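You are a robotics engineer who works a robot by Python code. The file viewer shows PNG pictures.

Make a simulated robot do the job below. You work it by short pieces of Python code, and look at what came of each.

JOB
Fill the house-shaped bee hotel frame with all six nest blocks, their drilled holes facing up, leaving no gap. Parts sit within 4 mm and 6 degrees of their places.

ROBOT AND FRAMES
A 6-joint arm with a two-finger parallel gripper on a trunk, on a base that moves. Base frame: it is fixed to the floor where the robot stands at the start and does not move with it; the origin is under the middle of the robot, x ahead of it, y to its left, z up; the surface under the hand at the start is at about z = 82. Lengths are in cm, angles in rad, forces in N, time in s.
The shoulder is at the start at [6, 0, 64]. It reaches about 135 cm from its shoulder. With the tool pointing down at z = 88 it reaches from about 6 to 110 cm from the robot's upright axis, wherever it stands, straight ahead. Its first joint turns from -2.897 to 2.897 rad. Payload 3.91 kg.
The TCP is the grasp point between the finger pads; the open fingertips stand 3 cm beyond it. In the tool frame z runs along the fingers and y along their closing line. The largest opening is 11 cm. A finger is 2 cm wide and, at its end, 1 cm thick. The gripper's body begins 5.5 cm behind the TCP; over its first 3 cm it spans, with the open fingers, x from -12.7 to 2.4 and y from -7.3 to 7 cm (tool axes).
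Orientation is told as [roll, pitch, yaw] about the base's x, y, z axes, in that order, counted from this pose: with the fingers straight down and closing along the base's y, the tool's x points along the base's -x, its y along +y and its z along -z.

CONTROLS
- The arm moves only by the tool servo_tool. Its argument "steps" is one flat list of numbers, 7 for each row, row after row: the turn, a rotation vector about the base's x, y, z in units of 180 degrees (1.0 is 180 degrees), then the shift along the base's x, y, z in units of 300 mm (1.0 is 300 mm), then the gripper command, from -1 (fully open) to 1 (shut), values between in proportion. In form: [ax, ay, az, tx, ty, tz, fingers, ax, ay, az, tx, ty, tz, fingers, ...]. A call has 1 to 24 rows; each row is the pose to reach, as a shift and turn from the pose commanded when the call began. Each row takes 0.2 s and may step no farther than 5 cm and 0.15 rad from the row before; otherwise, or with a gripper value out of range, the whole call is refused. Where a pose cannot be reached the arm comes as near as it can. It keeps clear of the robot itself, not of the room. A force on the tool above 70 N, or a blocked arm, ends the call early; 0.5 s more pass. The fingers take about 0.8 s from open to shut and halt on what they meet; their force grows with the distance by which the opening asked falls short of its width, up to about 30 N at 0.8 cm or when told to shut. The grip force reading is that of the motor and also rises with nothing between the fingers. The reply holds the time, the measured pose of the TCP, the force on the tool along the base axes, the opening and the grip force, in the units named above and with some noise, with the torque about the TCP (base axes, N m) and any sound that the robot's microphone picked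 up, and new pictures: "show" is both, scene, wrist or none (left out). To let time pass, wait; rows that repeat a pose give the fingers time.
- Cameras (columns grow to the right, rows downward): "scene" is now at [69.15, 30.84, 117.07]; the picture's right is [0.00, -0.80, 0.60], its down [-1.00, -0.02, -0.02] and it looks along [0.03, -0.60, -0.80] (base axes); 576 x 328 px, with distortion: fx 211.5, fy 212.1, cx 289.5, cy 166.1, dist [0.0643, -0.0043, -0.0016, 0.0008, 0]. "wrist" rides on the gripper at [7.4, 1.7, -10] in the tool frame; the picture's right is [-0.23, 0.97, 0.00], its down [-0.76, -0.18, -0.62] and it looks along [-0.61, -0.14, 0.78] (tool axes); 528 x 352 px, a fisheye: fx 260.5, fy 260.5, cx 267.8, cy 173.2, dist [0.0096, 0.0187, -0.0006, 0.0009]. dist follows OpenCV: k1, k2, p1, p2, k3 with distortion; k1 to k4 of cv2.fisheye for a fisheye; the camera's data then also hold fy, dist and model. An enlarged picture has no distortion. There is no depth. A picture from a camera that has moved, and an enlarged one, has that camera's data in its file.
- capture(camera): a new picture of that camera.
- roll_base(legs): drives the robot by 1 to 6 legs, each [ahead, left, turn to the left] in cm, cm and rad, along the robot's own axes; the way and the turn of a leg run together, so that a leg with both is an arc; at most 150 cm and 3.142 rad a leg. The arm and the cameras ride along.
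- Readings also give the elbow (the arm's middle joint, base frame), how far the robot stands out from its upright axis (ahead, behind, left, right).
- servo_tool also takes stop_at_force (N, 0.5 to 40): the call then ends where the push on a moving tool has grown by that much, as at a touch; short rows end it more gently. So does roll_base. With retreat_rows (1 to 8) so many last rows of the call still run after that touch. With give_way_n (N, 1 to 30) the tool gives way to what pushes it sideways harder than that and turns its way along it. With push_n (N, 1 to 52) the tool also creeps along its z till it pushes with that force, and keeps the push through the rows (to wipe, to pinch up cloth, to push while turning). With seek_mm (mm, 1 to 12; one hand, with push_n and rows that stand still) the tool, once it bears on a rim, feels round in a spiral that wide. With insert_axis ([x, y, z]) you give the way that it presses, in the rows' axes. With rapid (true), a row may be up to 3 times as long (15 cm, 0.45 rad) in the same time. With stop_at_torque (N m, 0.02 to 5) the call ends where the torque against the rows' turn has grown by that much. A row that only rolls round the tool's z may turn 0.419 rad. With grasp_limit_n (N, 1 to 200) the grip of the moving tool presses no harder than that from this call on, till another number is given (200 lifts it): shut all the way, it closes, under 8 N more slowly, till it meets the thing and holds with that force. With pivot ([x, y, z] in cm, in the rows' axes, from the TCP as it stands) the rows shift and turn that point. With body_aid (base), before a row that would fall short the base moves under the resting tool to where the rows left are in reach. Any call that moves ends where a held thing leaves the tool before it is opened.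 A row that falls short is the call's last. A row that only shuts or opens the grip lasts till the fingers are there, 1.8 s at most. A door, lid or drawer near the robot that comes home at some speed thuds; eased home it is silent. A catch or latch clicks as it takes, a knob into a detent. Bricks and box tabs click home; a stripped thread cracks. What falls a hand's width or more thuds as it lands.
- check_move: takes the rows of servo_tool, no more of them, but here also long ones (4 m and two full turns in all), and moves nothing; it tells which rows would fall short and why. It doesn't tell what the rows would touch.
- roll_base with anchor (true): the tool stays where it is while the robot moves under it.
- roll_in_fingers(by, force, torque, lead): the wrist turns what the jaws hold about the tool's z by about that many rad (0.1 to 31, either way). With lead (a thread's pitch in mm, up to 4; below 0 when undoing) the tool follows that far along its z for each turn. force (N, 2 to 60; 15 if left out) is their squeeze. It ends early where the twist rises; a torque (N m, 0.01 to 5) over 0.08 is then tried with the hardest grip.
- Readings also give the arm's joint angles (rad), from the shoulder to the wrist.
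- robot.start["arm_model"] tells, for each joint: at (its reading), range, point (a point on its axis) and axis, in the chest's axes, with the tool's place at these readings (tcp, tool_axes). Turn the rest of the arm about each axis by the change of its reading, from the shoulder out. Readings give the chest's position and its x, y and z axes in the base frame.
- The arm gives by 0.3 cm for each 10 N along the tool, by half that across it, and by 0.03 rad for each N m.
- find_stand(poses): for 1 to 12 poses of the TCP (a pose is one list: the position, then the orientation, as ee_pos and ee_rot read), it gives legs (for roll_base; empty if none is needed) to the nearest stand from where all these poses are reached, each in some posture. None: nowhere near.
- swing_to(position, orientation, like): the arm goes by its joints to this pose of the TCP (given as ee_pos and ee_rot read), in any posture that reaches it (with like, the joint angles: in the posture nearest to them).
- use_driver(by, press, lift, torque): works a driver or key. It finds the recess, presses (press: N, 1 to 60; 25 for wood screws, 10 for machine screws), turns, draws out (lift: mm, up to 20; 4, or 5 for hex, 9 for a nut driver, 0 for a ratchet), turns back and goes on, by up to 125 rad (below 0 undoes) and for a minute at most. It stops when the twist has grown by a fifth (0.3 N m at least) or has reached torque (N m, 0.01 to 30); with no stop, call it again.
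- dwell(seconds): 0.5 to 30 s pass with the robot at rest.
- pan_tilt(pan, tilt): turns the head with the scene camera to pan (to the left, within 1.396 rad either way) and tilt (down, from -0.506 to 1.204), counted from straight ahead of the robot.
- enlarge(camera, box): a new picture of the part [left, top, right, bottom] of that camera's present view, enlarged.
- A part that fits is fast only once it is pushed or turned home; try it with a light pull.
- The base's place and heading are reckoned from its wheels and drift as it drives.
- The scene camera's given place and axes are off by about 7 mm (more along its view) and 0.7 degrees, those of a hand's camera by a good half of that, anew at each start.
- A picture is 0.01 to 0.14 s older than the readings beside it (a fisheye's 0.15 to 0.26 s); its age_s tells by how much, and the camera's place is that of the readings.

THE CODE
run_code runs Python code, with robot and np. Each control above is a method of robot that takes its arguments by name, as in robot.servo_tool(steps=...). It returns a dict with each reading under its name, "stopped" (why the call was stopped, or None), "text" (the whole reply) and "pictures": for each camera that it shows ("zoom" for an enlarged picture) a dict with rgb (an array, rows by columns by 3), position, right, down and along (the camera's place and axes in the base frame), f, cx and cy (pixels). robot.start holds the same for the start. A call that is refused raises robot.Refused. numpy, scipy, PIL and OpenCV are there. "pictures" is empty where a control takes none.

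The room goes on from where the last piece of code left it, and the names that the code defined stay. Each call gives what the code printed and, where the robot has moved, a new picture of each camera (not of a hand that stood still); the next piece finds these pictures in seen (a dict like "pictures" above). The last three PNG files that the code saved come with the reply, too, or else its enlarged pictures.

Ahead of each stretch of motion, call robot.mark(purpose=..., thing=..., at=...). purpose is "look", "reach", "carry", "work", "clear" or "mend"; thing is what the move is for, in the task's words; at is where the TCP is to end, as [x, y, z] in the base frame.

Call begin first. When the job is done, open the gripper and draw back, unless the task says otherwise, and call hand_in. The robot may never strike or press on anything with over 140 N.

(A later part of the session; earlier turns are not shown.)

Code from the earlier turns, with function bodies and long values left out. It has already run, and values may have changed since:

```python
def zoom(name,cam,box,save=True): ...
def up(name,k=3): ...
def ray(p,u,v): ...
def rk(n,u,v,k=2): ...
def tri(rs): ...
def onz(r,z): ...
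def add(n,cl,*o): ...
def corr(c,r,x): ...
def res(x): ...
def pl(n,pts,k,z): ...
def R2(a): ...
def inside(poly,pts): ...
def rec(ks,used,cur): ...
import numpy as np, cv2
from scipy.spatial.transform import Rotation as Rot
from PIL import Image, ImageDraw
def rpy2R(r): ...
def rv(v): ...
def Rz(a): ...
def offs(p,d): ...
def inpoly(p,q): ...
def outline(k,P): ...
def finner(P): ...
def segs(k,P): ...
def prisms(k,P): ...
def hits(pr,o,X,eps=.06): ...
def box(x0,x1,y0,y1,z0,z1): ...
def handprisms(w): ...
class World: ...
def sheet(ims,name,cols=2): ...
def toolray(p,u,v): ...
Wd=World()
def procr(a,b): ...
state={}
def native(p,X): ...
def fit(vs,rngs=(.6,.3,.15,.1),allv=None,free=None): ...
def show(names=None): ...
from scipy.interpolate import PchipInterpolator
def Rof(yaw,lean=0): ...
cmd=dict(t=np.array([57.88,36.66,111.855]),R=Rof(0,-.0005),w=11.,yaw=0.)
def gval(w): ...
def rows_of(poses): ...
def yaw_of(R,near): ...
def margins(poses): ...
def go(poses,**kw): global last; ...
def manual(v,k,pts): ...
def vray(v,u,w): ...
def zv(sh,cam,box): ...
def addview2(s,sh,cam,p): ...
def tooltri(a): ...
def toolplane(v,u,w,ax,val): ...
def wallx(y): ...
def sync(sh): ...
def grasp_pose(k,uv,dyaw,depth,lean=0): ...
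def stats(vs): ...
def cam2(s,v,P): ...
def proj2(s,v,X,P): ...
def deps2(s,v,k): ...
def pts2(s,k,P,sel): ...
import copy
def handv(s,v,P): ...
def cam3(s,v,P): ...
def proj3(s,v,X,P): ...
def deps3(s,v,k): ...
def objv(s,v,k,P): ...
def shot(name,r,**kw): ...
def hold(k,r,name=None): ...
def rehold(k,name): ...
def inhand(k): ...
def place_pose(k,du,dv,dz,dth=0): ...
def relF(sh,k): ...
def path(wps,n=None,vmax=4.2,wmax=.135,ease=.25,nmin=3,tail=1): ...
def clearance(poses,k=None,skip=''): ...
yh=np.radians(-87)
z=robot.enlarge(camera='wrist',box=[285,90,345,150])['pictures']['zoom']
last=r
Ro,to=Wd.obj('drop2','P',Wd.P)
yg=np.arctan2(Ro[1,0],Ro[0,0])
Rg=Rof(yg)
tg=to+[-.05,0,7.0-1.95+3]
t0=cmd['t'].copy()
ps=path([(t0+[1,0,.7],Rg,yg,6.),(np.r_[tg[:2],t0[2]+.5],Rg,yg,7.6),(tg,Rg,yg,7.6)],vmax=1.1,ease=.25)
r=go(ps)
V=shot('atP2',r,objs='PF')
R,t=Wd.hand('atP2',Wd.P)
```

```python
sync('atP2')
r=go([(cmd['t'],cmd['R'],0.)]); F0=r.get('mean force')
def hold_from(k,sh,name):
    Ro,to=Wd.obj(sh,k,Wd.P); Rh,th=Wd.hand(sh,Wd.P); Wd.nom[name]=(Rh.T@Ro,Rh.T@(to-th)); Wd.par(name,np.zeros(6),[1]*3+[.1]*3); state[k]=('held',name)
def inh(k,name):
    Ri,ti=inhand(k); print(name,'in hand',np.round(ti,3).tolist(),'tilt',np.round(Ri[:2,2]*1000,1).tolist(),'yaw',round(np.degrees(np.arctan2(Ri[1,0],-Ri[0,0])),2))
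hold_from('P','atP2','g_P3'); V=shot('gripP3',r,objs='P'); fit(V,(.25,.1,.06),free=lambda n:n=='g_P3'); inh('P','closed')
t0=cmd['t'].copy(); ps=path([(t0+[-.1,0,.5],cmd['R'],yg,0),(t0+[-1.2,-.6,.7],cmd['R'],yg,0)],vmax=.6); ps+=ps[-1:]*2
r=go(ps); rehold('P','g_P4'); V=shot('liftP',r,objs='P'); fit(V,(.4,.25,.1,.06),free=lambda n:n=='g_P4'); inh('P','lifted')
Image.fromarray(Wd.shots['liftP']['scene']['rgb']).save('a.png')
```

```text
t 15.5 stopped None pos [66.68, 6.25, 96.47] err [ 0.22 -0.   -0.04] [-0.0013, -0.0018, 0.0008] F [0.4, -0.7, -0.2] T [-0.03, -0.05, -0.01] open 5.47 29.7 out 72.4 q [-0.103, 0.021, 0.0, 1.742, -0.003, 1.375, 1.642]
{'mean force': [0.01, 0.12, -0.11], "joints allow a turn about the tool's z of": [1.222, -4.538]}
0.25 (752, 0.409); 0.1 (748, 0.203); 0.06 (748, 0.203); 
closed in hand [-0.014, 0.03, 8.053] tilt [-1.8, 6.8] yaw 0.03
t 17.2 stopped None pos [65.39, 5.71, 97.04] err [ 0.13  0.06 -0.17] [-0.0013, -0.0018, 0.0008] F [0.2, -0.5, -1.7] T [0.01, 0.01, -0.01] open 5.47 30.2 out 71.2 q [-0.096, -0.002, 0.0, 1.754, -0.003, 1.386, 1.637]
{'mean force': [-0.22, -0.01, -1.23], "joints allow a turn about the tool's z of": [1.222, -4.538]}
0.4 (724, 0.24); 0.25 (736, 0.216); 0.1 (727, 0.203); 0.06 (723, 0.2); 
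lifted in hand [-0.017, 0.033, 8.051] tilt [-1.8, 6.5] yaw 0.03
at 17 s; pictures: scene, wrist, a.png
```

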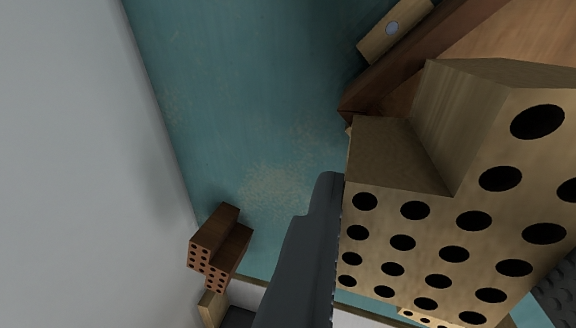

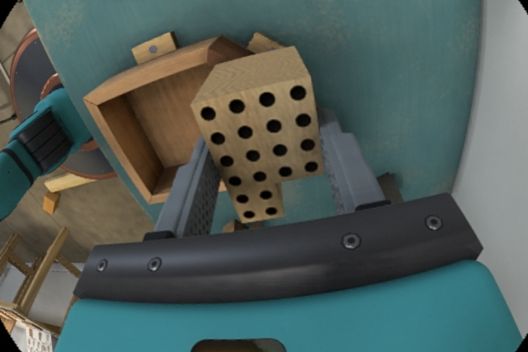

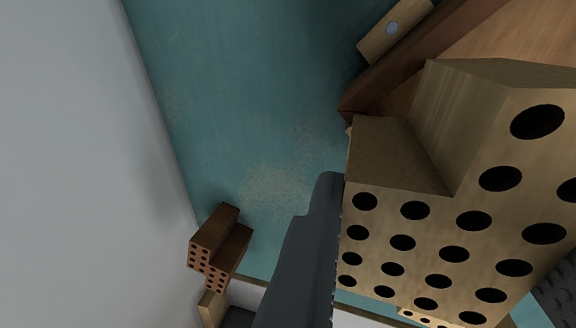

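```python
print(set(PchipInterpolator([0,1.1,2.7,5.3,6.1],np.full((5,2),4.4),axis=0)(np.linspace(0,6.1,50)).ravel()))
robot.mark(purpose='carry',thing='large pale nest block',at=list(place_pose('P',0,0,0)[0]))
th,Rh=place_pose('P',.1,.1,5.5); t0=cmd['t'].copy()
ps=path([(np.r_[th[:2]+[4,.2],t0[2]+.1],Rh,yh,0),(th,Rh,yh,0)],vmax=2.4); ps+=ps[-1:]
print(th,len(ps),clearance(ps,'P'))
r=go(ps)
def look(name,k,objs,rng=(.4,.2,.1),full=False):
    if k: rehold(k,'g_'+name)
    V=shot(name,last,objs=objs)
    for v in V:
        v['skip']=''.join(j for j in 'SGOPZIF' if j not in objs)
    new=[state[j][1] for j in objs if state[j][0]=='in']
    fit(V,rng,free=lambda n:n in('g_'+name,'h_'+name,'l_'+name))
    fit(V,(.08,.06),allv=Wd.views if full else V,free=None if full else (lambda n:n in['g_'+name,'h_'+name,'l_'+name]))
    R,t=Wd.hand(name,Wd.P); print('true-cmd',t-cmd['t'],(Rot.from_matrix(R@cmd['R'].T).as_rotvec()*1000).round(1),'h',Wd.P['h_'+name][:3],'lag',Wd.P['l_'+name][:3])
    if k:
        inh(k,name); a,b=relF(name,k); print('rel to its place',a.round(3).tolist(),'mrad',(b*1000).round(1).tolist())
    Image.fromarray(np.concatenate([Wd.shots[name]['scene']['rgb'][:, :528],Wd.shots[name]['wrist']['rgb']])).save('a.png')
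    return V
if not r['stopped']:
    V=look('hovP3','P','PFISGZ',full=True); stats(V); show(['F','blk','frm','zT'])
```

```text
{np.float64(4.4)}
[53.25  5.07 96.39] 9 0.78F 0.83F 0.87F 0.92F 1.44F 0.98F 0.66F 0.60F 0.60F
t 19.1 stopped None pos [53.23, 5.08, 96.35] err [-0.02  0.01 -0.04] [-0.0021, -0.0026, -0.0049] F [-0.1, 0.3, -0.3] T [0.01, -0.02, 0.0] open 5.47 29.9 out 59.2 q [-0.108, -0.204, 0.0, 1.967, -0.003, 1.367, 1.639]
{"joints allow a turn about the tool's z of": [1.222, -4.538]}
0.4 (2519, 0.267); 0.2 (2531, 0.22); 0.1 (2510, 0.209); 
0.08 (17569, 0.143); 0.06 (17539, 0.142); 
true-cmd [-0.05  0.01 -0.  ] [-1.6 -2.6 -5.4] h [-0.03 -0.01  0.04] lag [ 0.12 -0.01 -0.01]
hovP3 in hand [-0.018, -0.016, 8.044] tilt [-1.8, 6.0] yaw 0.02
rel to its place [0.107, 0.005, 5.483] mrad [3.1, -1.7, -5.2]
hovP3 s1 772 {'P': (57, 0.16)}
hovP3 s1 765 {'P': (62, 0.14), 'F': (22, 0.19)}
hovP3 s1 774 {'P': (90, 0.17), 'I': (42, 0.11)}
hovP3 s1 787 {'P': (57, 0.15)}
hovP3 s1 787 {'P': (51, 0.24)}
hovP3 s1 778 {'P': (70, 0.13)}
hovP3 s1 911 {'F': (56, 0.44)}
hovP3 s1 884 {'F': (78, 0.3)}
hovP3 s1 880 {'Z': (68, 0.18), 'F': (27, 0.34)}
hovP3 s1 885 {'P': (39, 0.14), 'F': (23, 0.32)}
hovP3 s1 880 {'P': (37, 0.21), 'F': (20, 0.15)}
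hovP3 s1 896 {'P': (36, 0.11), 'F': (21, 0.88)}
hovP3 s1 898 {'P': (35, 0.18)}
hovP3 s1 899 {'P': (45, 0.18)}
hovP3 s1 1138 {'P': (17, 0.15)}
hovP3 s1 1150 {'P': (11, 0.18), 'I': (42, 0.23)}
hovP3 s1 1265 {'Z': (151, 0.08)}
hovP3 s1 1260 {'Z': (210, 0.07)}
hovP3 w 1303 {'P': (70, 0.2), 'F': (24, 0.08)}
hovP3 w 1498 {'P': (87, 0.12)}
hovP3 w 1330 {'P': (74, 0.19), 'F': (13, 0.45)}
hovP3 w 1517 {'P': (101, 0.31), 'F': (13, 0.12)}
hovP3 w 882 {'P': (120, 0.11), 'F': (55, 0.2)}
hovP3 w 993 {'P': (253, 0.21), 'F': (12, 0.47)}
hovP3 w 666 {'F': (143, 0.23)}
hovP3 w 792 {'G': (24, 0.07), 'F': (87, 0.12)}
hovP3 w 1431 {'G': (35, 0.08)}
F [56.134  3.304 -1.526] sd [0.042 0.041 0.002]
blk [2.799 0.039 6.997] sd [0.005 0.001 0.012]
frm [0.064 1.183 1.188 4.925 5.52  0.001] sd [0.003 0.003 0.004 0.01  0.011 0.004]
zT [81.929 82.862] sd [0.245 0.244]
at 19 s; pictures: scene, wrist, a.png
```

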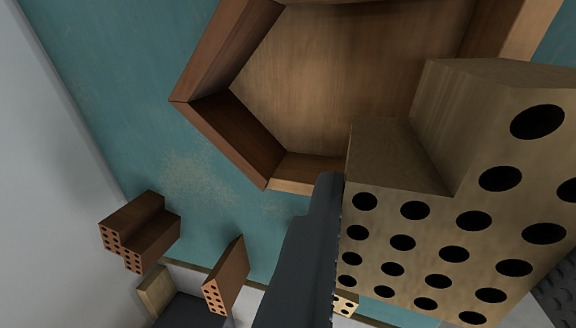

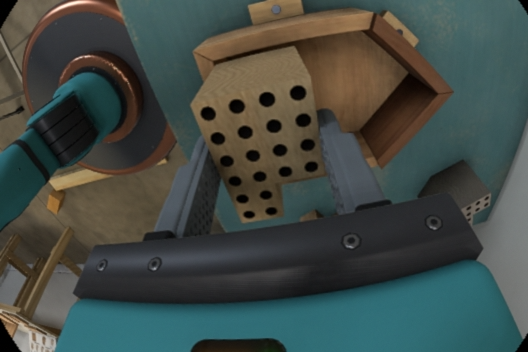

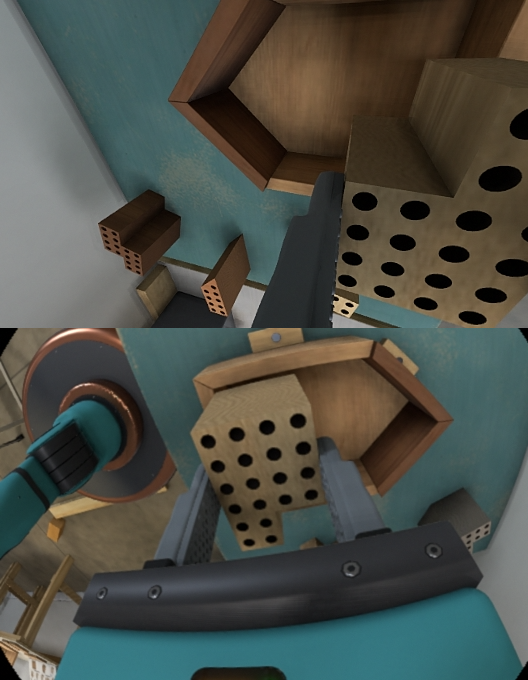

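```python
sync('hovP3')
def W_(k,du,dv,dz,dth=0,w=0):
    t,R=place_pose(k,du,dv,dz,dth); return (t,R,cmd['yaw'],w)
ps=path([W_('P',.08,.08,5.0),W_('P',.06,.06,2.2),W_('P',-.12,-.12,.5),W_('P',-.13,-.13,0.0)],vmax=.5,ease=.12); ps+=ps[-1:]*2; print(len(ps))
r=go(ps,stop_at_force=12)
V=look('inP','P','PFZ')
```

```text
15
t 22.2 stopped None pos [53.17, 5.3, 90.89] err [ 0.09  0.01 -0.02] [0.0057, 0.0013, 0.0043] F [0.6, -1.7, 0.5] T [-0.08, -0.03, -0.04] open 5.47 30.1 out 59.2 q [-0.11, -0.188, 0.0, 2.056, 0.003, 1.267, 1.632]
{'mean force': [0.33, -0.8, 0.61], "joints allow a turn about the tool's z of": [1.396, -4.538]}
0.4 (2102, 0.239); 0.2 (2148, 0.186); 0.1 (2140, 0.169); 
0.08 (2140, 0.165); 0.06 (2141, 0.163); 
true-cmd [ 0.07 -0.11  0.02] [ 5.2 -0.   5.8] h [-0.02 -0.12  0.03] lag [-0.02  0.04  0.02]
inP in hand [-0.018, -0.014, 8.044] tilt [-1.9, 5.8] yaw 0.03
rel to its place [-0.06, -0.057, 0.017] mrad [0.5, 5.3, 5.9]
at 22 s; pictures: scene, wrist, a.png
```

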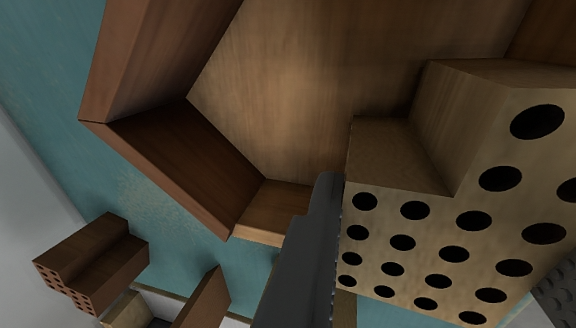

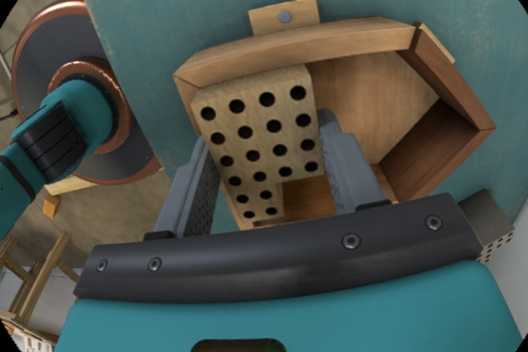

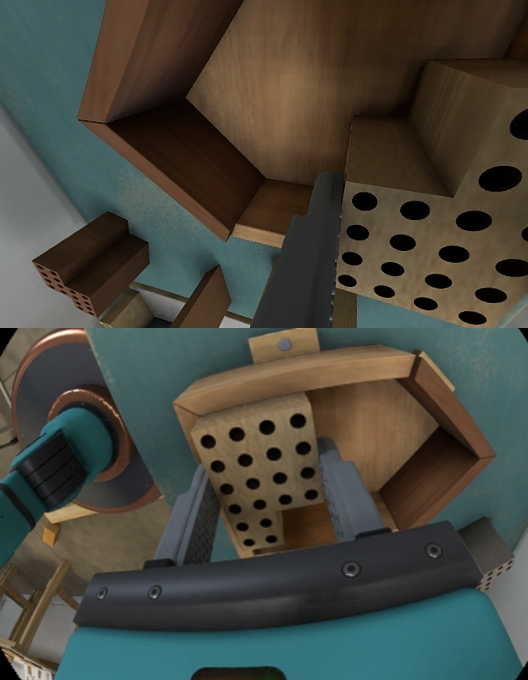

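```python
def release_state(k,sh):
    a,b=relF(sh,k); Wd.par('in_'+k,[a[0],a[1],0,0,0,b[2]],[.5,.5,.3,.03,.03,.1]); state[k]=('in','in_'+k)
HP=np.array([(sx*2.4,sy*5.9,z) for sx in(1,-1) for sy in(1,-1) for z in(-5.5,-14)]+[(-11.1,y,z) for y in(-2.5,2.5) for z in(-11.5,-16)]+[(-7.3,y,-4.) for y in(.6,4.5)]+[(-4.2,y,-2) for y in(.6,4.5)]+[(10.5,y,z) for y in(-.5,4) for z in(-9,-14)]+[(sx,sy*5.5,3) for sx in(1,-1) for sy in(1,-1)])
release_state('P','inP'); LZ=np.radians(20)
tg,Rg,yg=grasp_pose('Z',(3.45,1),-np.pi,2.3,LZ); print(tg,np.degrees(yg),margins([(tg,Rg,7)]))
t0=cmd['t'].copy(); R_=cmd['R']; y_=cmd['yaw']; cmd['w']=6.6
hv=tg+[-1.5,.4,4.5]
ps=[(t0,R_,6.6)]+path([(t0+[.1,0,3.2],R_,y_,6.6),((t0+hv)/2*[1,1,0]+[0,0,96.5],Rof((y_+yg)/2-.1,LZ/2),y_,7.2),(hv,Rg,yg,7.2)]); ps+=ps[-1:]
print(len(ps),margins(ps),clearance(ps),robot.check_move(steps=rows_of(ps))['text'])
robot.mark(purpose='clear',thing='large pale nest block',at=list(t0+[0,0,3]))
r=go(ps[:1]); robot.mark(purpose='reach',thing='brown Z-shaped nest block',at=list(tg)); r=go(ps[1:])
V=look('hovZ',None,'ZO',full=True); show(['t_Z','t_O'])
```

```text
[79.97 26.83 89.79] -16.983752670237234 1.47
18 2.95 0.10F 0.45P 0.48P 1.98P 2.72P 3.25P 4.90P 5.58F 6.28O 6.12O 4.99Z 4.30Z 3.58Z 3.05Z 2.66Z 2.55Z 2.54Z 2.54Z every row is in reach
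t 22.8 stopped None pos [53.14, 5.31, 90.88] err [ 0.06  0.02 -0.03] [0.0026, 0.0042, 0.0033] F [-0.5, 0.2, 2.7] T [-0.02, 0.14, 0.02] open 6.55 0.5 out 59.2 q [-0.11, -0.188, 0.0, 2.054, 0.002, 1.271, 1.632]
{'mean force': [-0.05, -0.5, 1.48], "joints allow a turn about the tool's z of": [1.396, -4.538]}
t 27.2 stopped None pos [78.51, 27.22, 94.3] err [ 0.04 -0.01  0.01] [-0.0, 0.0064, -0.0013] F [0.1, 0.1, 0.3] T [0.01, 0.0, 0.02] open 7.14 0.1 out 86.2 q [-0.419, 0.215, 0.0, 1.567, -0.253, 1.107, 0.799]
{"joints allow a turn about the tool's z of": [2.094, -3.665]}
0.4 (708, 0.626); 0.2 (721, 0.185); 0.1 (722, 0.164); 
0.08 (20403, 0.144); 0.06 (20404, 0.144); 
true-cmd [-0.01 -0.13 -0.01] [-1.3  5.6 -1.4] h [-0.06 -0.12 -0.02] lag [ 0.09  0.12 -0.02]
t_Z [81.734 24.871  2.846] sd [0.057 0.061 0.002]
t_O [69.073 29.378 -3.041] sd [0.046 0.048 0.002]
at 27 s; pictures: scene, wrist, a.png
```

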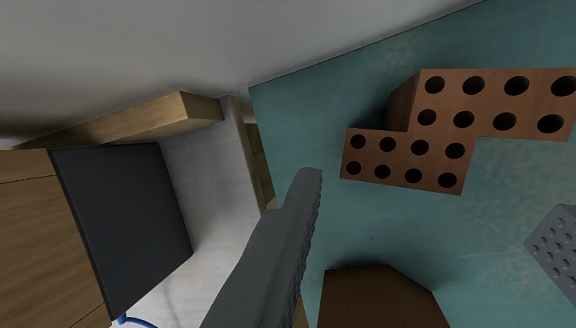

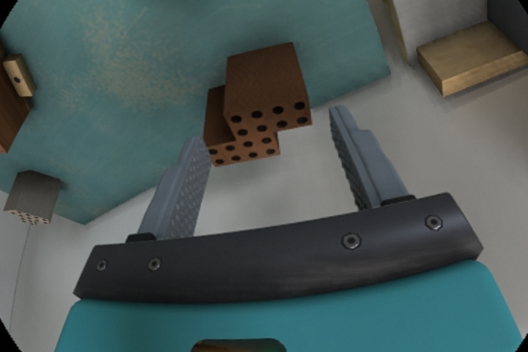

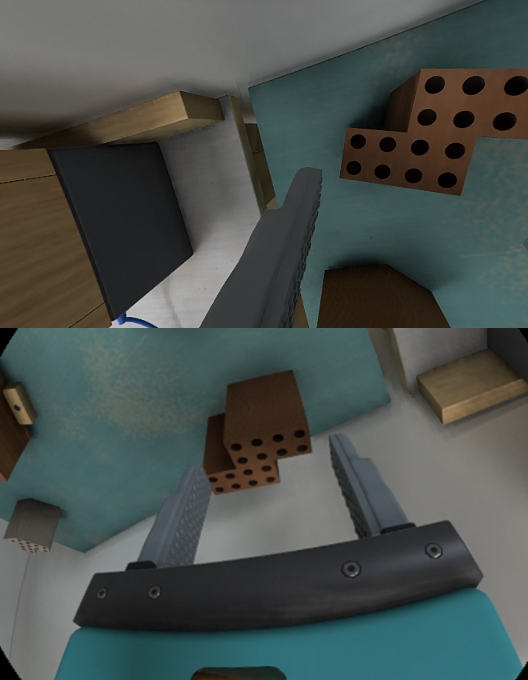

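```python
al=np.array([.51,.23,.83]);upv=np.array([-.86,.14,.49]);lf=np.array([0,.96,-.27]);pv=np.array([-8.5,0,-13.])
HP=np.array([(sx*2.4,sy*5.9,z) for sx in(1,-1) for sy in(1,-1) for z in(-5.5,-14)]+[pv+a*al+4.15*upv+l*lf for a in(2.05,9.8) for l in(-2.7,2.7)]+[(10.5,y,z) for y in(-.5,4) for z in(-9,-14)]+[(sx,sy*5.5,3) for sx in(1,-1) for sy in(1,-1)])
print((HP@cmd['R'].T+cmd['t'])[:,0].max())
sync('hovZ'); LZ=np.radians(24); tg,Rg,yg=grasp_pose('Z',(3.46,1),-np.pi,2.35,LZ)
ps=path([(tg+[-.3,.1,2.6],Rg,yg,7.2),(tg,Rg,yg,7.2)],vmax=1.2,ease=.25); ps+=ps[-1:]
print(tg,len(ps),margins(ps),clearance(ps))
r=go(ps); V=look('atZ',None,'Z',rng=(.25,.1))
```

```text
86.16935452092915
[79.74 26.94 89.82] 7 1.76 2.02Z 1.20Z 0.82Z 0.47Z 0.42Z 0.41Z 0.41Z
t 28.7 stopped None pos [79.89, 26.92, 89.75] err [ 0.15 -0.02 -0.07] [0.0006, -0.0013, 0.0071] F [-0.3, 0.4, -0.3] T [0.04, 0.0, 0.03] open 7.14 0.1 out 86.6 q [-0.419, 0.23, 0.0, 1.641, -0.328, 0.963, 0.855]
{"joints allow a turn about the tool's z of": [2.094, -3.84]}
0.25 (553, 1.188); 0.1 (559, 0.342); 
0.08 (570, 0.17); 0.06 (570, 0.165); 
true-cmd [ 0.11 -0.05 -0.04] [ 1.4 -2.1  6.4] h [-0.04 -0.03  0.03] lag [-0.01  0.09  0.2 ]
at 29 s; pictures: scene, wrist, a.png
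```

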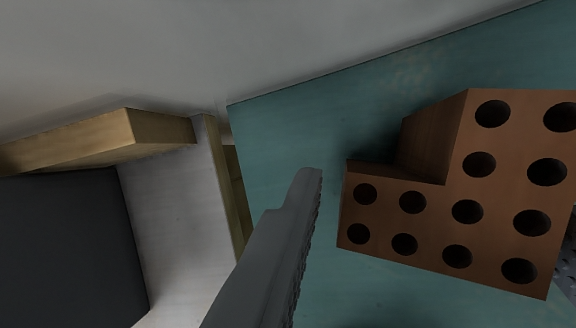

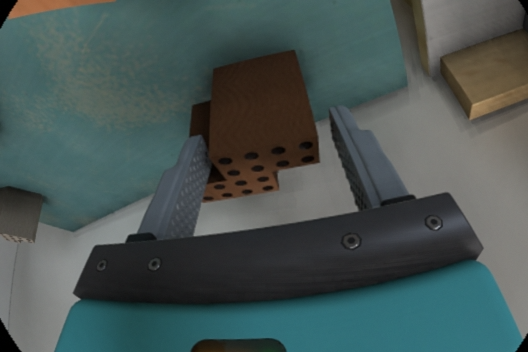

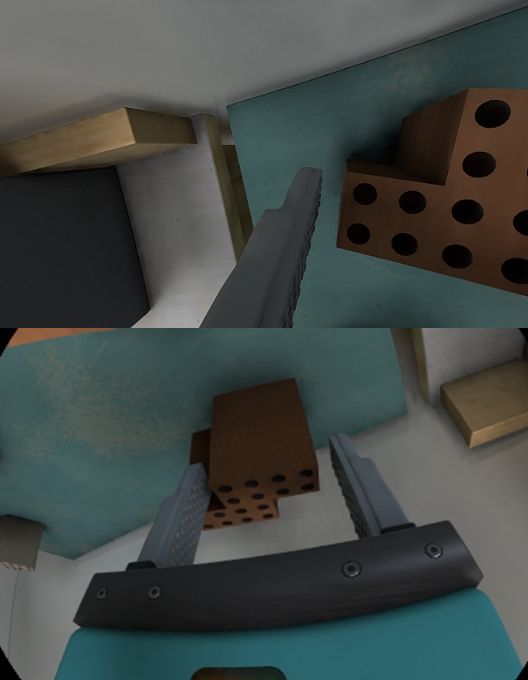

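```python
def grip(k,sh):
    sync(sh); r=go([(cmd['t'],cmd['R'],0.)]); hold_from(k,sh,'g0_'+k)
    V=shot('grip'+k,r,objs=k); fit(V,(.25,.1,.06),free=lambda n:n=='g0_'+k); inh(k,'closed')
    Image.fromarray(Wd.shots['grip'+k]['scene']['rgb']).save('a.png'); return r
r=grip('Z','atZ')
t0=cmd['t'].copy(); R_=cmd['R']; y_=cmd['yaw']; yh=np.radians(93)
th,Rh=place_pose('Z',.3,.35,5.6); t1,_=place_pose('Z',.35,.8,8.3)
ps=path([(t0+[-1.2,0,4],R_,y_,0),(np.r_[t0[0]-6,t0[1]-3.5,t1[2]+.3],Rof(y_+.35,LZ),y_,0),(t1+[5,7,.5],Rof(yh-.4,LZ),yh,0),(t1,Rh,yh,0),(th,Rh,yh,0)],vmax=3.6,wmax=.13,ease=.18)
print(th,len(ps),margins(ps),clearance(ps,'Z'),robot.check_move(steps=rows_of(ps))['text'])
```

```text
t 29.6 stopped None pos [79.85, 26.93, 89.78] err [-0.    0.04  0.  ] [-0.0026, 0.0013, -0.0001] F [0.6, -0.1, 1.5] T [0.03, -0.06, -0.03] open 5.48 30.0 out 86.6 q [-0.419, 0.23, 0.0, 1.641, -0.33, 0.965, 0.857]
{'mean force': [0.27, -0.24, 0.37], "joints allow a turn about the tool's z of": [2.094, -3.84]}
0.25 (507, 1.597); 0.1 (509, 1.508); 0.06 (509, 1.385); 
closed in hand [1.02, -1.396, 8.095] tilt [-410.2, 5.4] yaw 179.62
[54.   -2.26 96.37] 22 1.79 8.51O 8.20O 7.49O 6.27O 5.04O 4.04O 3.57O 3.41O 4.20O 5.39O 5.40I 3.95F 3.27F 3.26F 2.05P 1.76P 1.70P 1.55P 0.74P 0.44P 0.43P 0.43P every row is in reach
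at 30 s; pictures: scene, wrist, a.png
```

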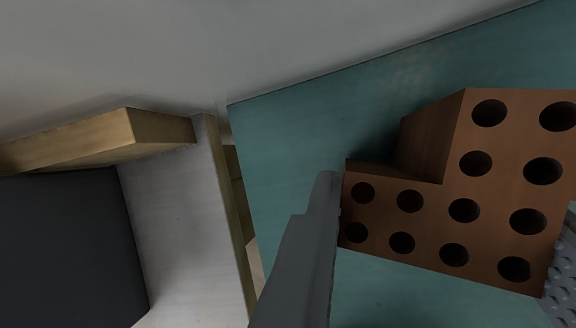

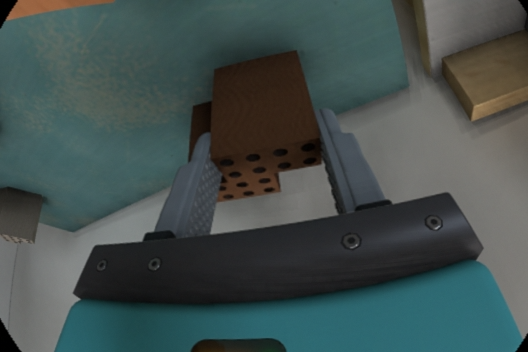

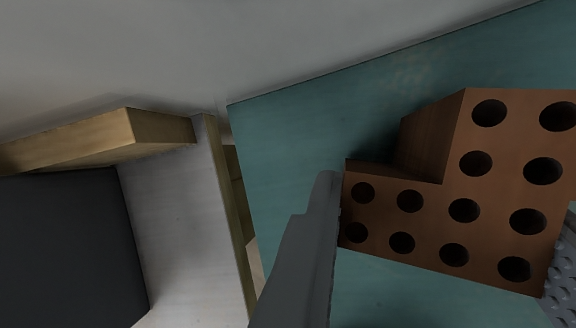

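```python
th,Rh=place_pose('Z',.2,.3,7.7)
ps=path([(t0+[-1.2,0,4],R_,y_,0),(np.r_[t0[0]-6,t0[1]-3.5,th[2]+.7],Rof(y_+.35,LZ),y_,0),(th+[4.5,5,1.1],Rof(yh-.35,LZ),yh,0),(th,Rh,yh,0)],vmax=3.4,wmax=.125,ease=.18); ps+=ps[-1:]
print(th,len(ps),margins(ps),clearance(ps,'Z'))
robot.mark(purpose='carry',thing='brown Z-shaped nest block',at=list(place_pose('Z',0,0,0)[0]))
r=go(ps)
def look(name,k,objs,rng=(.4,.2,.1),full=False,loose=''):
    if k: rehold(k,'g_'+name)
    for j in loose:   # blocks that may have shifted get a pose of their own in this shot
        n=state[j][1]; m=n.split('@')[0]+'@'+name; Wd.par(m,Wd.P[n],Wd.pri[n][1]); state[j]=(state[j][0],m)
    V=shot(name,last,objs=objs)
    for v in V: v['skip']=''.join(j for j in 'SGOPZIF' if j not in objs)
    fr=['g_'+name,'h_'+name,'l_'+name]+[state[j][1] for j in loose if j!='F']
    fit(V,rng,free=lambda n:n in fr)
    fit(V,(.08,.06),allv=Wd.views if full else V,free=None if full else (lambda n:n in fr))
    R,t=Wd.hand(name,Wd.P); print('true-cmd',t-cmd['t'],(Rot.from_matrix(R@cmd['R'].T).as_rotvec()*1000).round(1),'h',Wd.P['h_'+name][:3],'lag',Wd.P['l_'+name][:3])
    if k: inh(k,name)
    for j in objs:
        if j==k or state[j][0]=='in':
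            a,b=relF(name,j); print(j,'rel to its place',a.round(3).tolist(),'mrad',(b*1000).round(1).tolist())
    Image.fromarray(np.concatenate([Wd.shots[name]['scene']['rgb'][:, :528],Wd.shots[name]['wrist']['rgb']])).save('a.png')
    return V
if not r['stopped']:
    V=look('hovZ2','Z','ZPFSG'); stats(V)
    sheet([Wd.draw(v,1) for v in V if v['cam']!='w'],'a.png',3); sheet([Wd.draw(v,1) for v in V if v['cam']=='w'],'b.png',3)
```

```text
[53.95 -2.16 98.47] 23 1.79 8.51O 8.23O 7.59O 6.43O 5.18O 4.10O 3.52O 3.36O 4.04O 5.12O 5.58I 4.12F 3.24F 3.25F 2.50P 1.79P 1.65P 1.30P 0.98P 0.79P 0.77P 0.77P 0.77P
t 35.3 stopped None pos [53.92, -2.0, 98.38] err [-0.03  0.16 -0.09] [-0.0018, 0.0018, 0.0028] F [0.2, 0.5, -1.4] T [-0.01, 0.03, -0.03] open 5.48 29.4 out 60.0 q [0.211, -0.164, 0.0, 1.927, 0.407, 1.508, -1.888]
{"joints allow a turn about the tool's z of": [4.887, -1.047]}
0.4 (2488, 1.128); 0.2 (2510, 0.733); 0.1 (2507, 0.622); 
0.08 (2504, 0.574); 0.06 (2441, 0.494); 
true-cmd [0.11 0.01 0.03] [0.6 6.3 3. ] h [ 0.14 -0.15  0.12] lag [-0.11  0.03  0.05]
hovZ2 in hand [0.95, -1.378, 8.185] tilt [-404.6, -2.6] yaw 179.74
Z rel to its place [0.079, 0.336, 7.669] mrad [-14.4, 7.0, 4.8]
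P rel to its place [-0.06, -0.057, 0.0] mrad [0.0, 0.0, 5.9]
hovZ2 s1 895 {'P': (104, 0.52), 'Z': (56, 1.02), 'F': (40, 0.25)}
hovZ2 s1 895 {'Z': (52, 2.03)}
hovZ2 s1 909 {'S': (45, 0.84), 'Z': (14, 0.74)}
hovZ2 s1 920 {'Z': (42, 3.37)}
hovZ2 s1 921 {'Z': (38, 2.44)}
hovZ2 s1 908 {'Z': (25, 2.38)}
hovZ2 s1 842 {'P': (164, 0.34), 'F': (41, 0.12)}
hovZ2 s1 832 {'P': (103, 0.52), 'Z': (82, 1.23), 'F': (40, 0.29)}
hovZ2 s1 825 {'P': (134, 0.34), 'F': (29, 0.08)}
hovZ2 s1 804 {'P': (106, 0.41), 'Z': (65, 1.15), 'F': (41, 0.29)}
hovZ2 s1 804 {'Z': (62, 1.33)}
hovZ2 s1 820 {'P': (54, 0.46), 'F': (71, 0.41)}
hovZ2 s1 827 {'Z': (56, 3.21)}
hovZ2 s1 827 {'Z': (45, 1.77)}
hovZ2 s1 2395 {'S': (33, 2.48)}
hovZ2 w 1352 {'P': (12, 0.46), 'Z': (18, 4.64), 'F': (29, 0.41)}
hovZ2 w 1563 {'Z': (93, 0.97), 'F': (8, 0.39)}
hovZ2 w 1392 {'P': (15, 1.06), 'Z': (22, 0.67), 'F': (30, 0.25)}
hovZ2 w 1590 {'Z': (112, 0.54)}
hovZ2 w 872 {'P': (25, 0.31), 'Z': (72, 0.92), 'F': (71, 0.37)}
hovZ2 w 886 {'F': (50, 0.19)}
hovZ2 w 1031 {'Z': (23, 3.41), 'F': (111, 0.21)}
hovZ2 w 1094 {'P': (25, 0.52), 'Z': (10, 0.13), 'F': (63, 0.44)}
hovZ2 w 1222 {'Z': (94, 0.44), 'F': (16, 0.35)}
at 35 s; pictures: scene, wrist, a.png, b.png
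```

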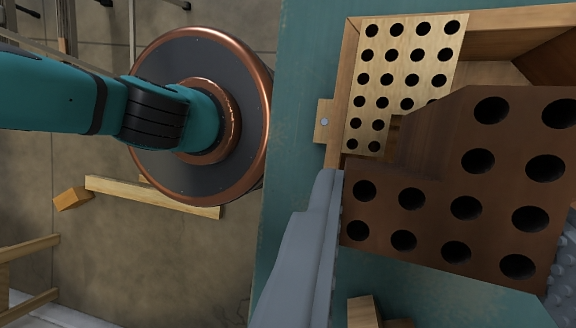

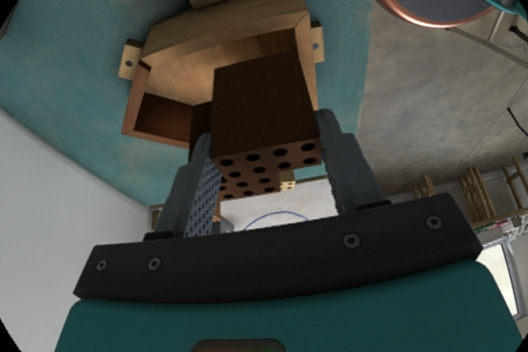

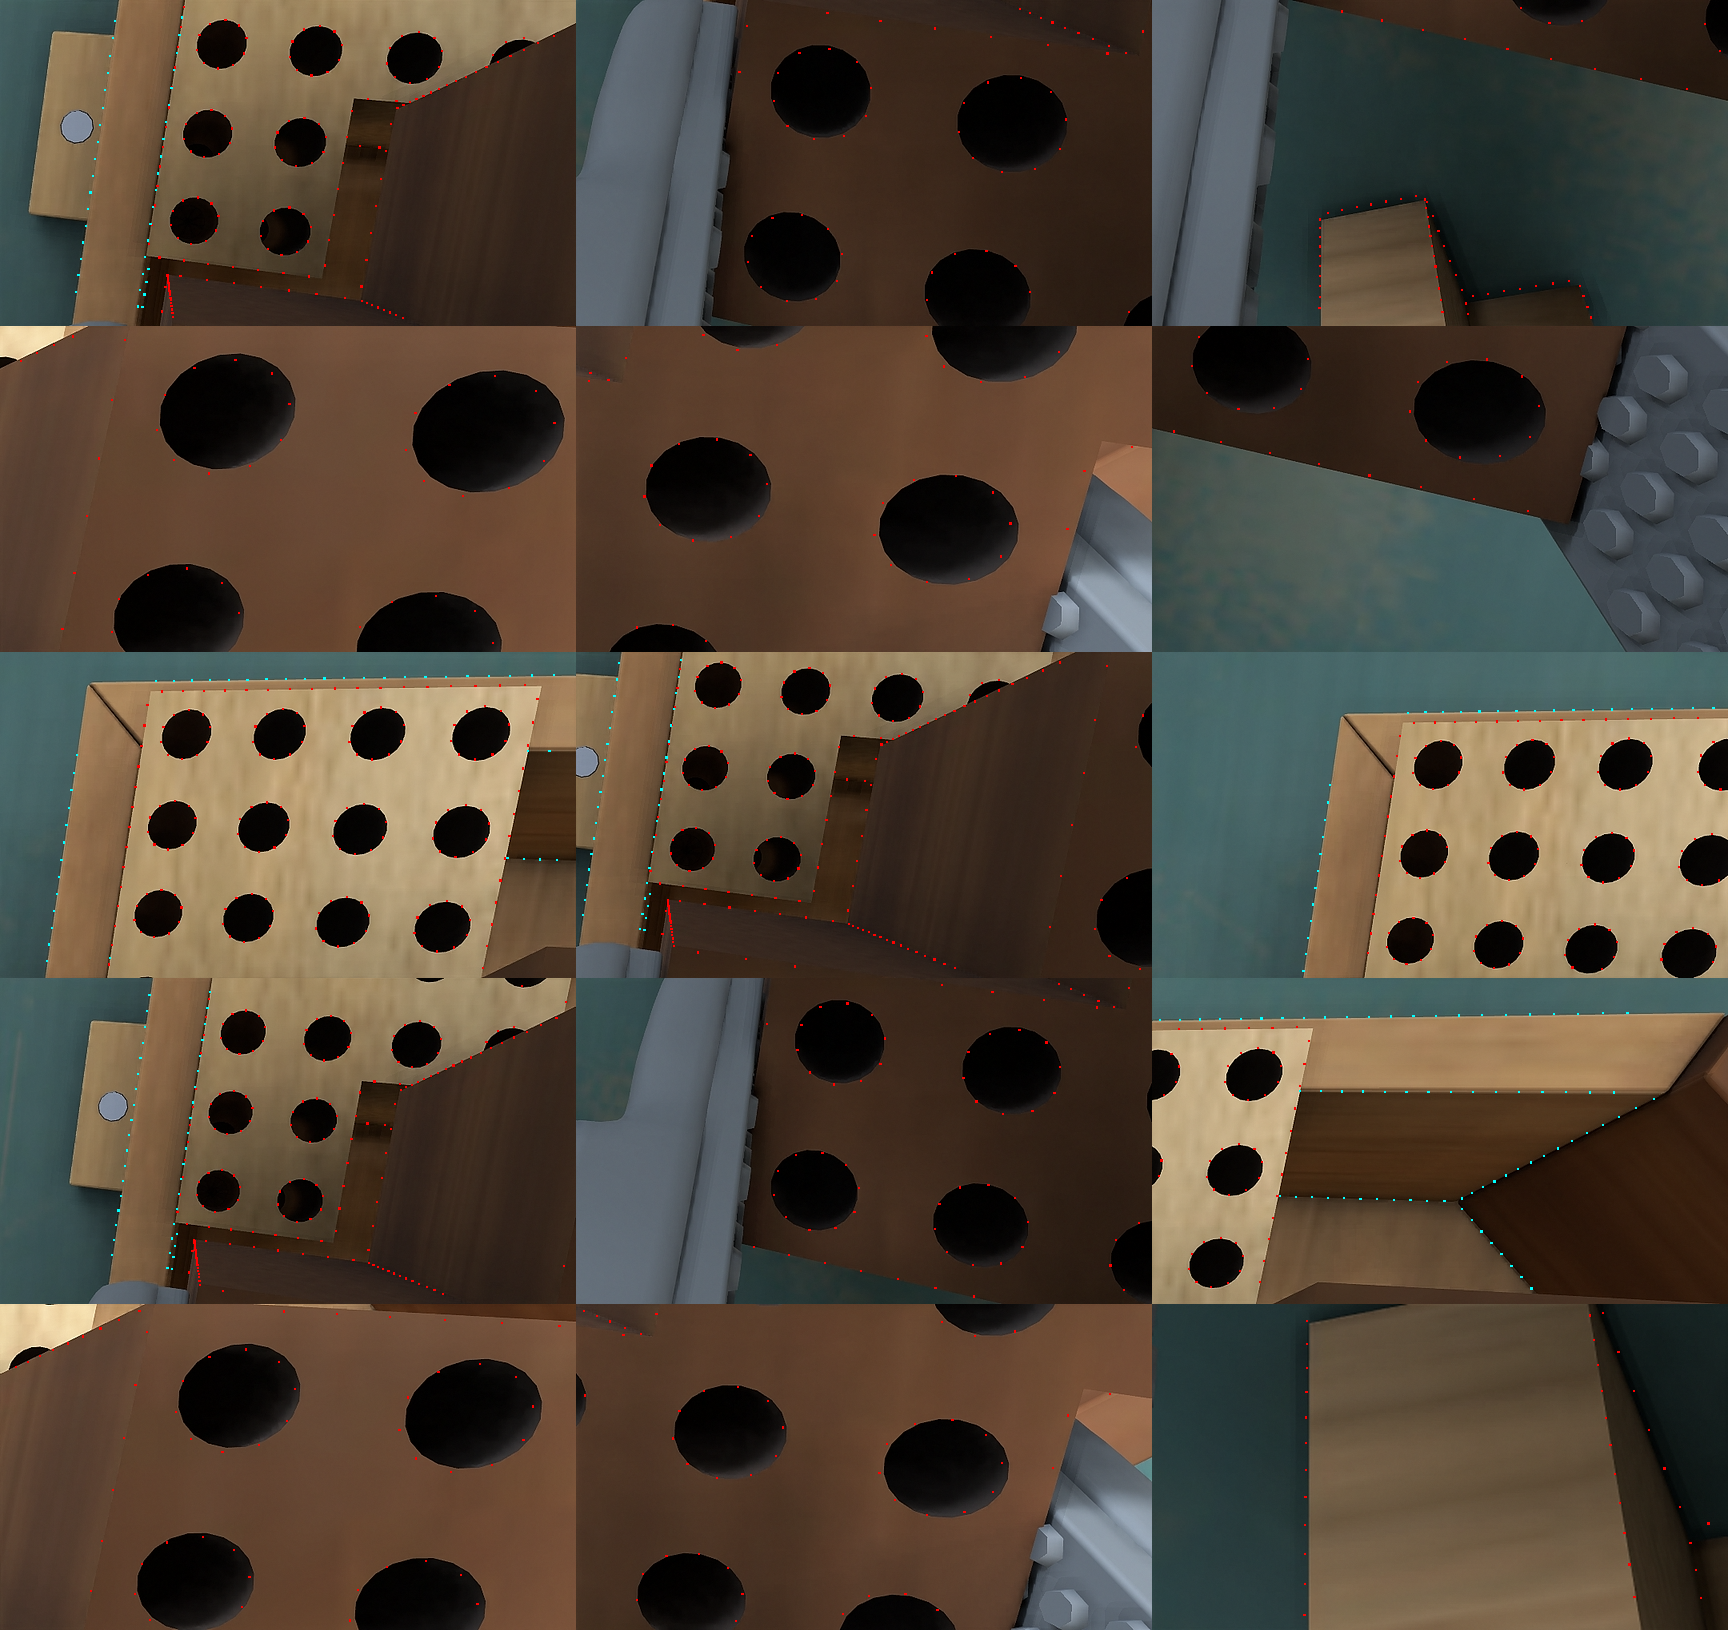

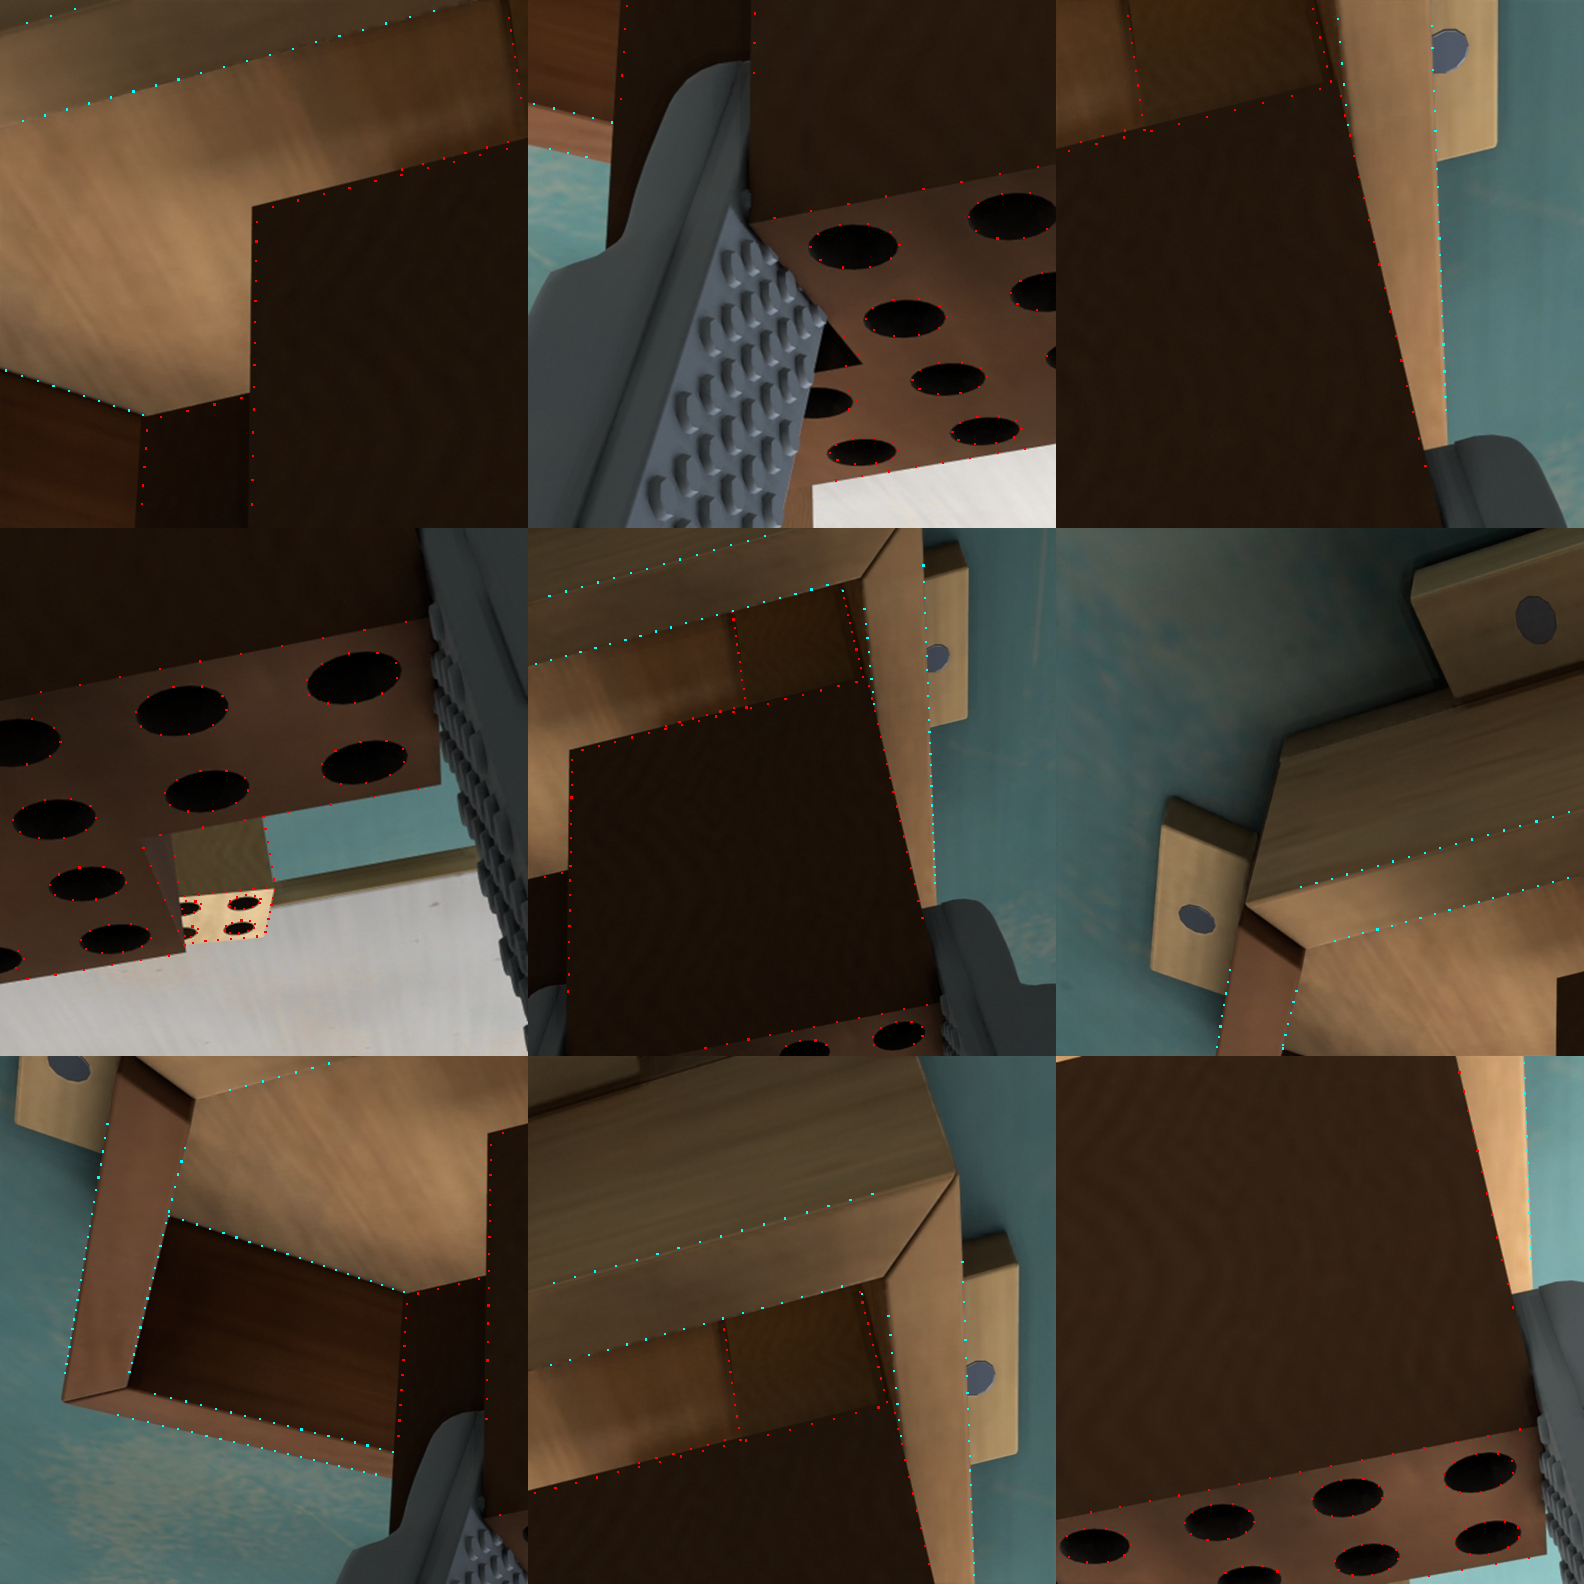

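```python
PIV=np.array([-8.5,0,-13.]); AX1=np.array([1.,0,0]); AX2=np.array([0,np.cos(.272),-np.sin(.272)])
def cam4(s,v,P):
    R,t=handv(s,v,P); e=P['c_'+v['cam']]; Rc=v['Rc']@rv(e[3:]); tc=v['tc']+v['Rc']@e[:3]
    if v['cam']=='s1':
        d=P['e_'+v['shot']]; Q=rv(AX1*d[0]+AX2*d[1]); Rc=Q@Rc; tc=PIV+Q@(tc-PIV)
    return R@Rc,t+R@tc
def deps4(s,v,k): return deps3(s,v,k)+(['e_'+v['shot']] if v['cam']=='s1' else [])
World2.cam=cam4; World2.deps=deps4
for n in Wd.shots:
    if n!='_': Wd.par('e_'+n,[0,0],[.004,.004])
_shot2=shot
def shot(name,r,**kw):
    prev=[n for n in Wd.P if n[:2]=='e_'][-1]
    Wd.par('e_'+name,Wd.P[prev],[.004,.004],mean=[0,0]); return _shot2(name,r,**kw)
for v in V: Wd.match(v,.12)
print(Wd.solve(V,free=lambda n:n in('e_hovZ2','h_hovZ2','l_hovZ2','g_hovZ2','in_P'),c=2))
fit(V,(.1,.06),allv=Wd.views); stats(V)
show([n for n in Wd.P if n[:2]=='e_']+['h_hovZ2','l_hovZ2','F','blk','frm','zT','c_w','c_s1'])
inh('Z','')
for j in 'ZP': a,b=relF('hovZ2',j); print(j,a.round(3).tolist(),(b*1000).round(1).tolist())
```

```text
(2505, 0.308)
0.1 (23908, 0.16); 0.06 (23938, 0.157); 
hovZ2 s1 895 {'P': (103, 0.06), 'Z': (56, 0.75), 'F': (27, 0.23)}
hovZ2 s1 895 {'Z': (54, 0.71)}
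hovZ2 s1 909 {'S': (40, 0.37), 'Z': (14, 0.66)}
hovZ2 s1 920 {'Z': (43, 1.39)}
hovZ2 s1 921 {'Z': (38, 1.6)}
hovZ2 s1 908 {'Z': (25, 1.16)}
hovZ2 s1 842 {'P': (164, 0.12), 'F': (40, 0.11)}
hovZ2 s1 832 {'P': (103, 0.06), 'Z': (81, 0.61), 'F': (27, 0.29)}
hovZ2 s1 825 {'P': (135, 0.09), 'F': (29, 0.04)}
hovZ2 s1 804 {'P': (106, 0.09), 'Z': (68, 0.62), 'F': (28, 0.23)}
hovZ2 s1 804 {'Z': (60, 0.56)}
hovZ2 s1 820 {'P': (54, 0.15), 'F': (71, 0.33)}
hovZ2 s1 827 {'Z': (54, 1.29)}
hovZ2 s1 827 {'Z': (44, 1.29)}
hovZ2 s1 2395 {'S': (32, 1.42)}
hovZ2 w 1352 {'P': (11, 0.18), 'Z': (33, 0.13), 'F': (31, 0.36)}
hovZ2 w 1563 {'Z': (95, 0.3), 'F': (8, 0.47)}
hovZ2 w 1392 {'P': (16, 0.77), 'Z': (27, 0.19), 'F': (31, 0.22)}
hovZ2 w 1590 {'Z': (112, 0.26)}
hovZ2 w 872 {'P': (26, 0.41), 'Z': (77, 0.17), 'F': (71, 0.33)}
hovZ2 w 886 {'F': (50, 0.19)}
hovZ2 w 1031 {'Z': (36, 0.3), 'F': (111, 0.19)}
hovZ2 w 1094 {'P': (27, 0.74), 'Z': (26, 0.18), 'F': (61, 0.33)}
hovZ2 w 1222 {'Z': (94, 0.43), 'F': (16, 0.42)}
e_start2 [ 0.    -0.001] sd [0.002 0.002]
e_hovP [-0.002  0.001] sd [0.002 0.002]
e_atP [-0.001 -0.   ] sd [0.002 0.002]
e_gripP [-0.001 -0.001] sd [0.001 0.001]
e_drop [-0. -0.] sd [0.002 0.002]
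e_drop2 [-0. -0.] sd [0.001 0.001]
e_atP2 [-0.  0.] sd [0.002 0.002]
e_gripP3 [-0.    -0.001] sd [0.001 0.001]
e_liftP [-0.    -0.001] sd [0.001 0.001]
e_hovP3 [-0.    -0.001] sd [0.001 0.001]
e_inP [-0.    -0.001] sd [0.001 0.001]
e_hovZ [ 0.002 -0.   ] sd [0.002 0.002]
e_atZ [ 0. -0.] sd [0.002 0.002]
e_gripZ [0.003 0.001] sd [0.001 0.001]
e_hovZ2 [-0.     0.006] sd [0.001 0.001]
h_hovZ2 [ 0.039 -0.029  0.098  0.003  0.001 -0.002] sd [0.054 0.055 0.027 0.001 0.001 0.001]
l_hovZ2 [-0.067 -0.128  0.033 -0.     0.     0.001] sd [0.017 0.019 0.021 0.001 0.001 0.001]
F [56.13   3.332 -1.526] sd [0.029 0.031 0.001]
blk [2.799 0.039 6.996] sd [0.004 0.    0.009]
frm [0.064 1.184 1.19  4.923 5.522 0.002] sd [0.002 0.002 0.003 0.007 0.008 0.003]
zT [81.978 82.913] sd [0.119 0.119]
c_w [-0.145 -0.094  0.238 -0.004 -0.001  0.005] sd [0.033 0.089 0.086 0.001 0.001 0.001]
c_s1 [-0.595  0.463 -0.799 -0.009 -0.005 -0.002] sd [0.045 0.055 0.108 0.001 0.001 0.001]
 in hand [1.019, -1.404, 8.126] tilt [-409.7, 0.2] yaw 179.56
Z [0.031, 0.31, 7.728] [-8.3, 2.2, 0.7]
P [-0.062, -0.092, -0.009] [-2.3, -4.0, 1.2]
at 35 s; pictures: none, as the robot has not moved
```

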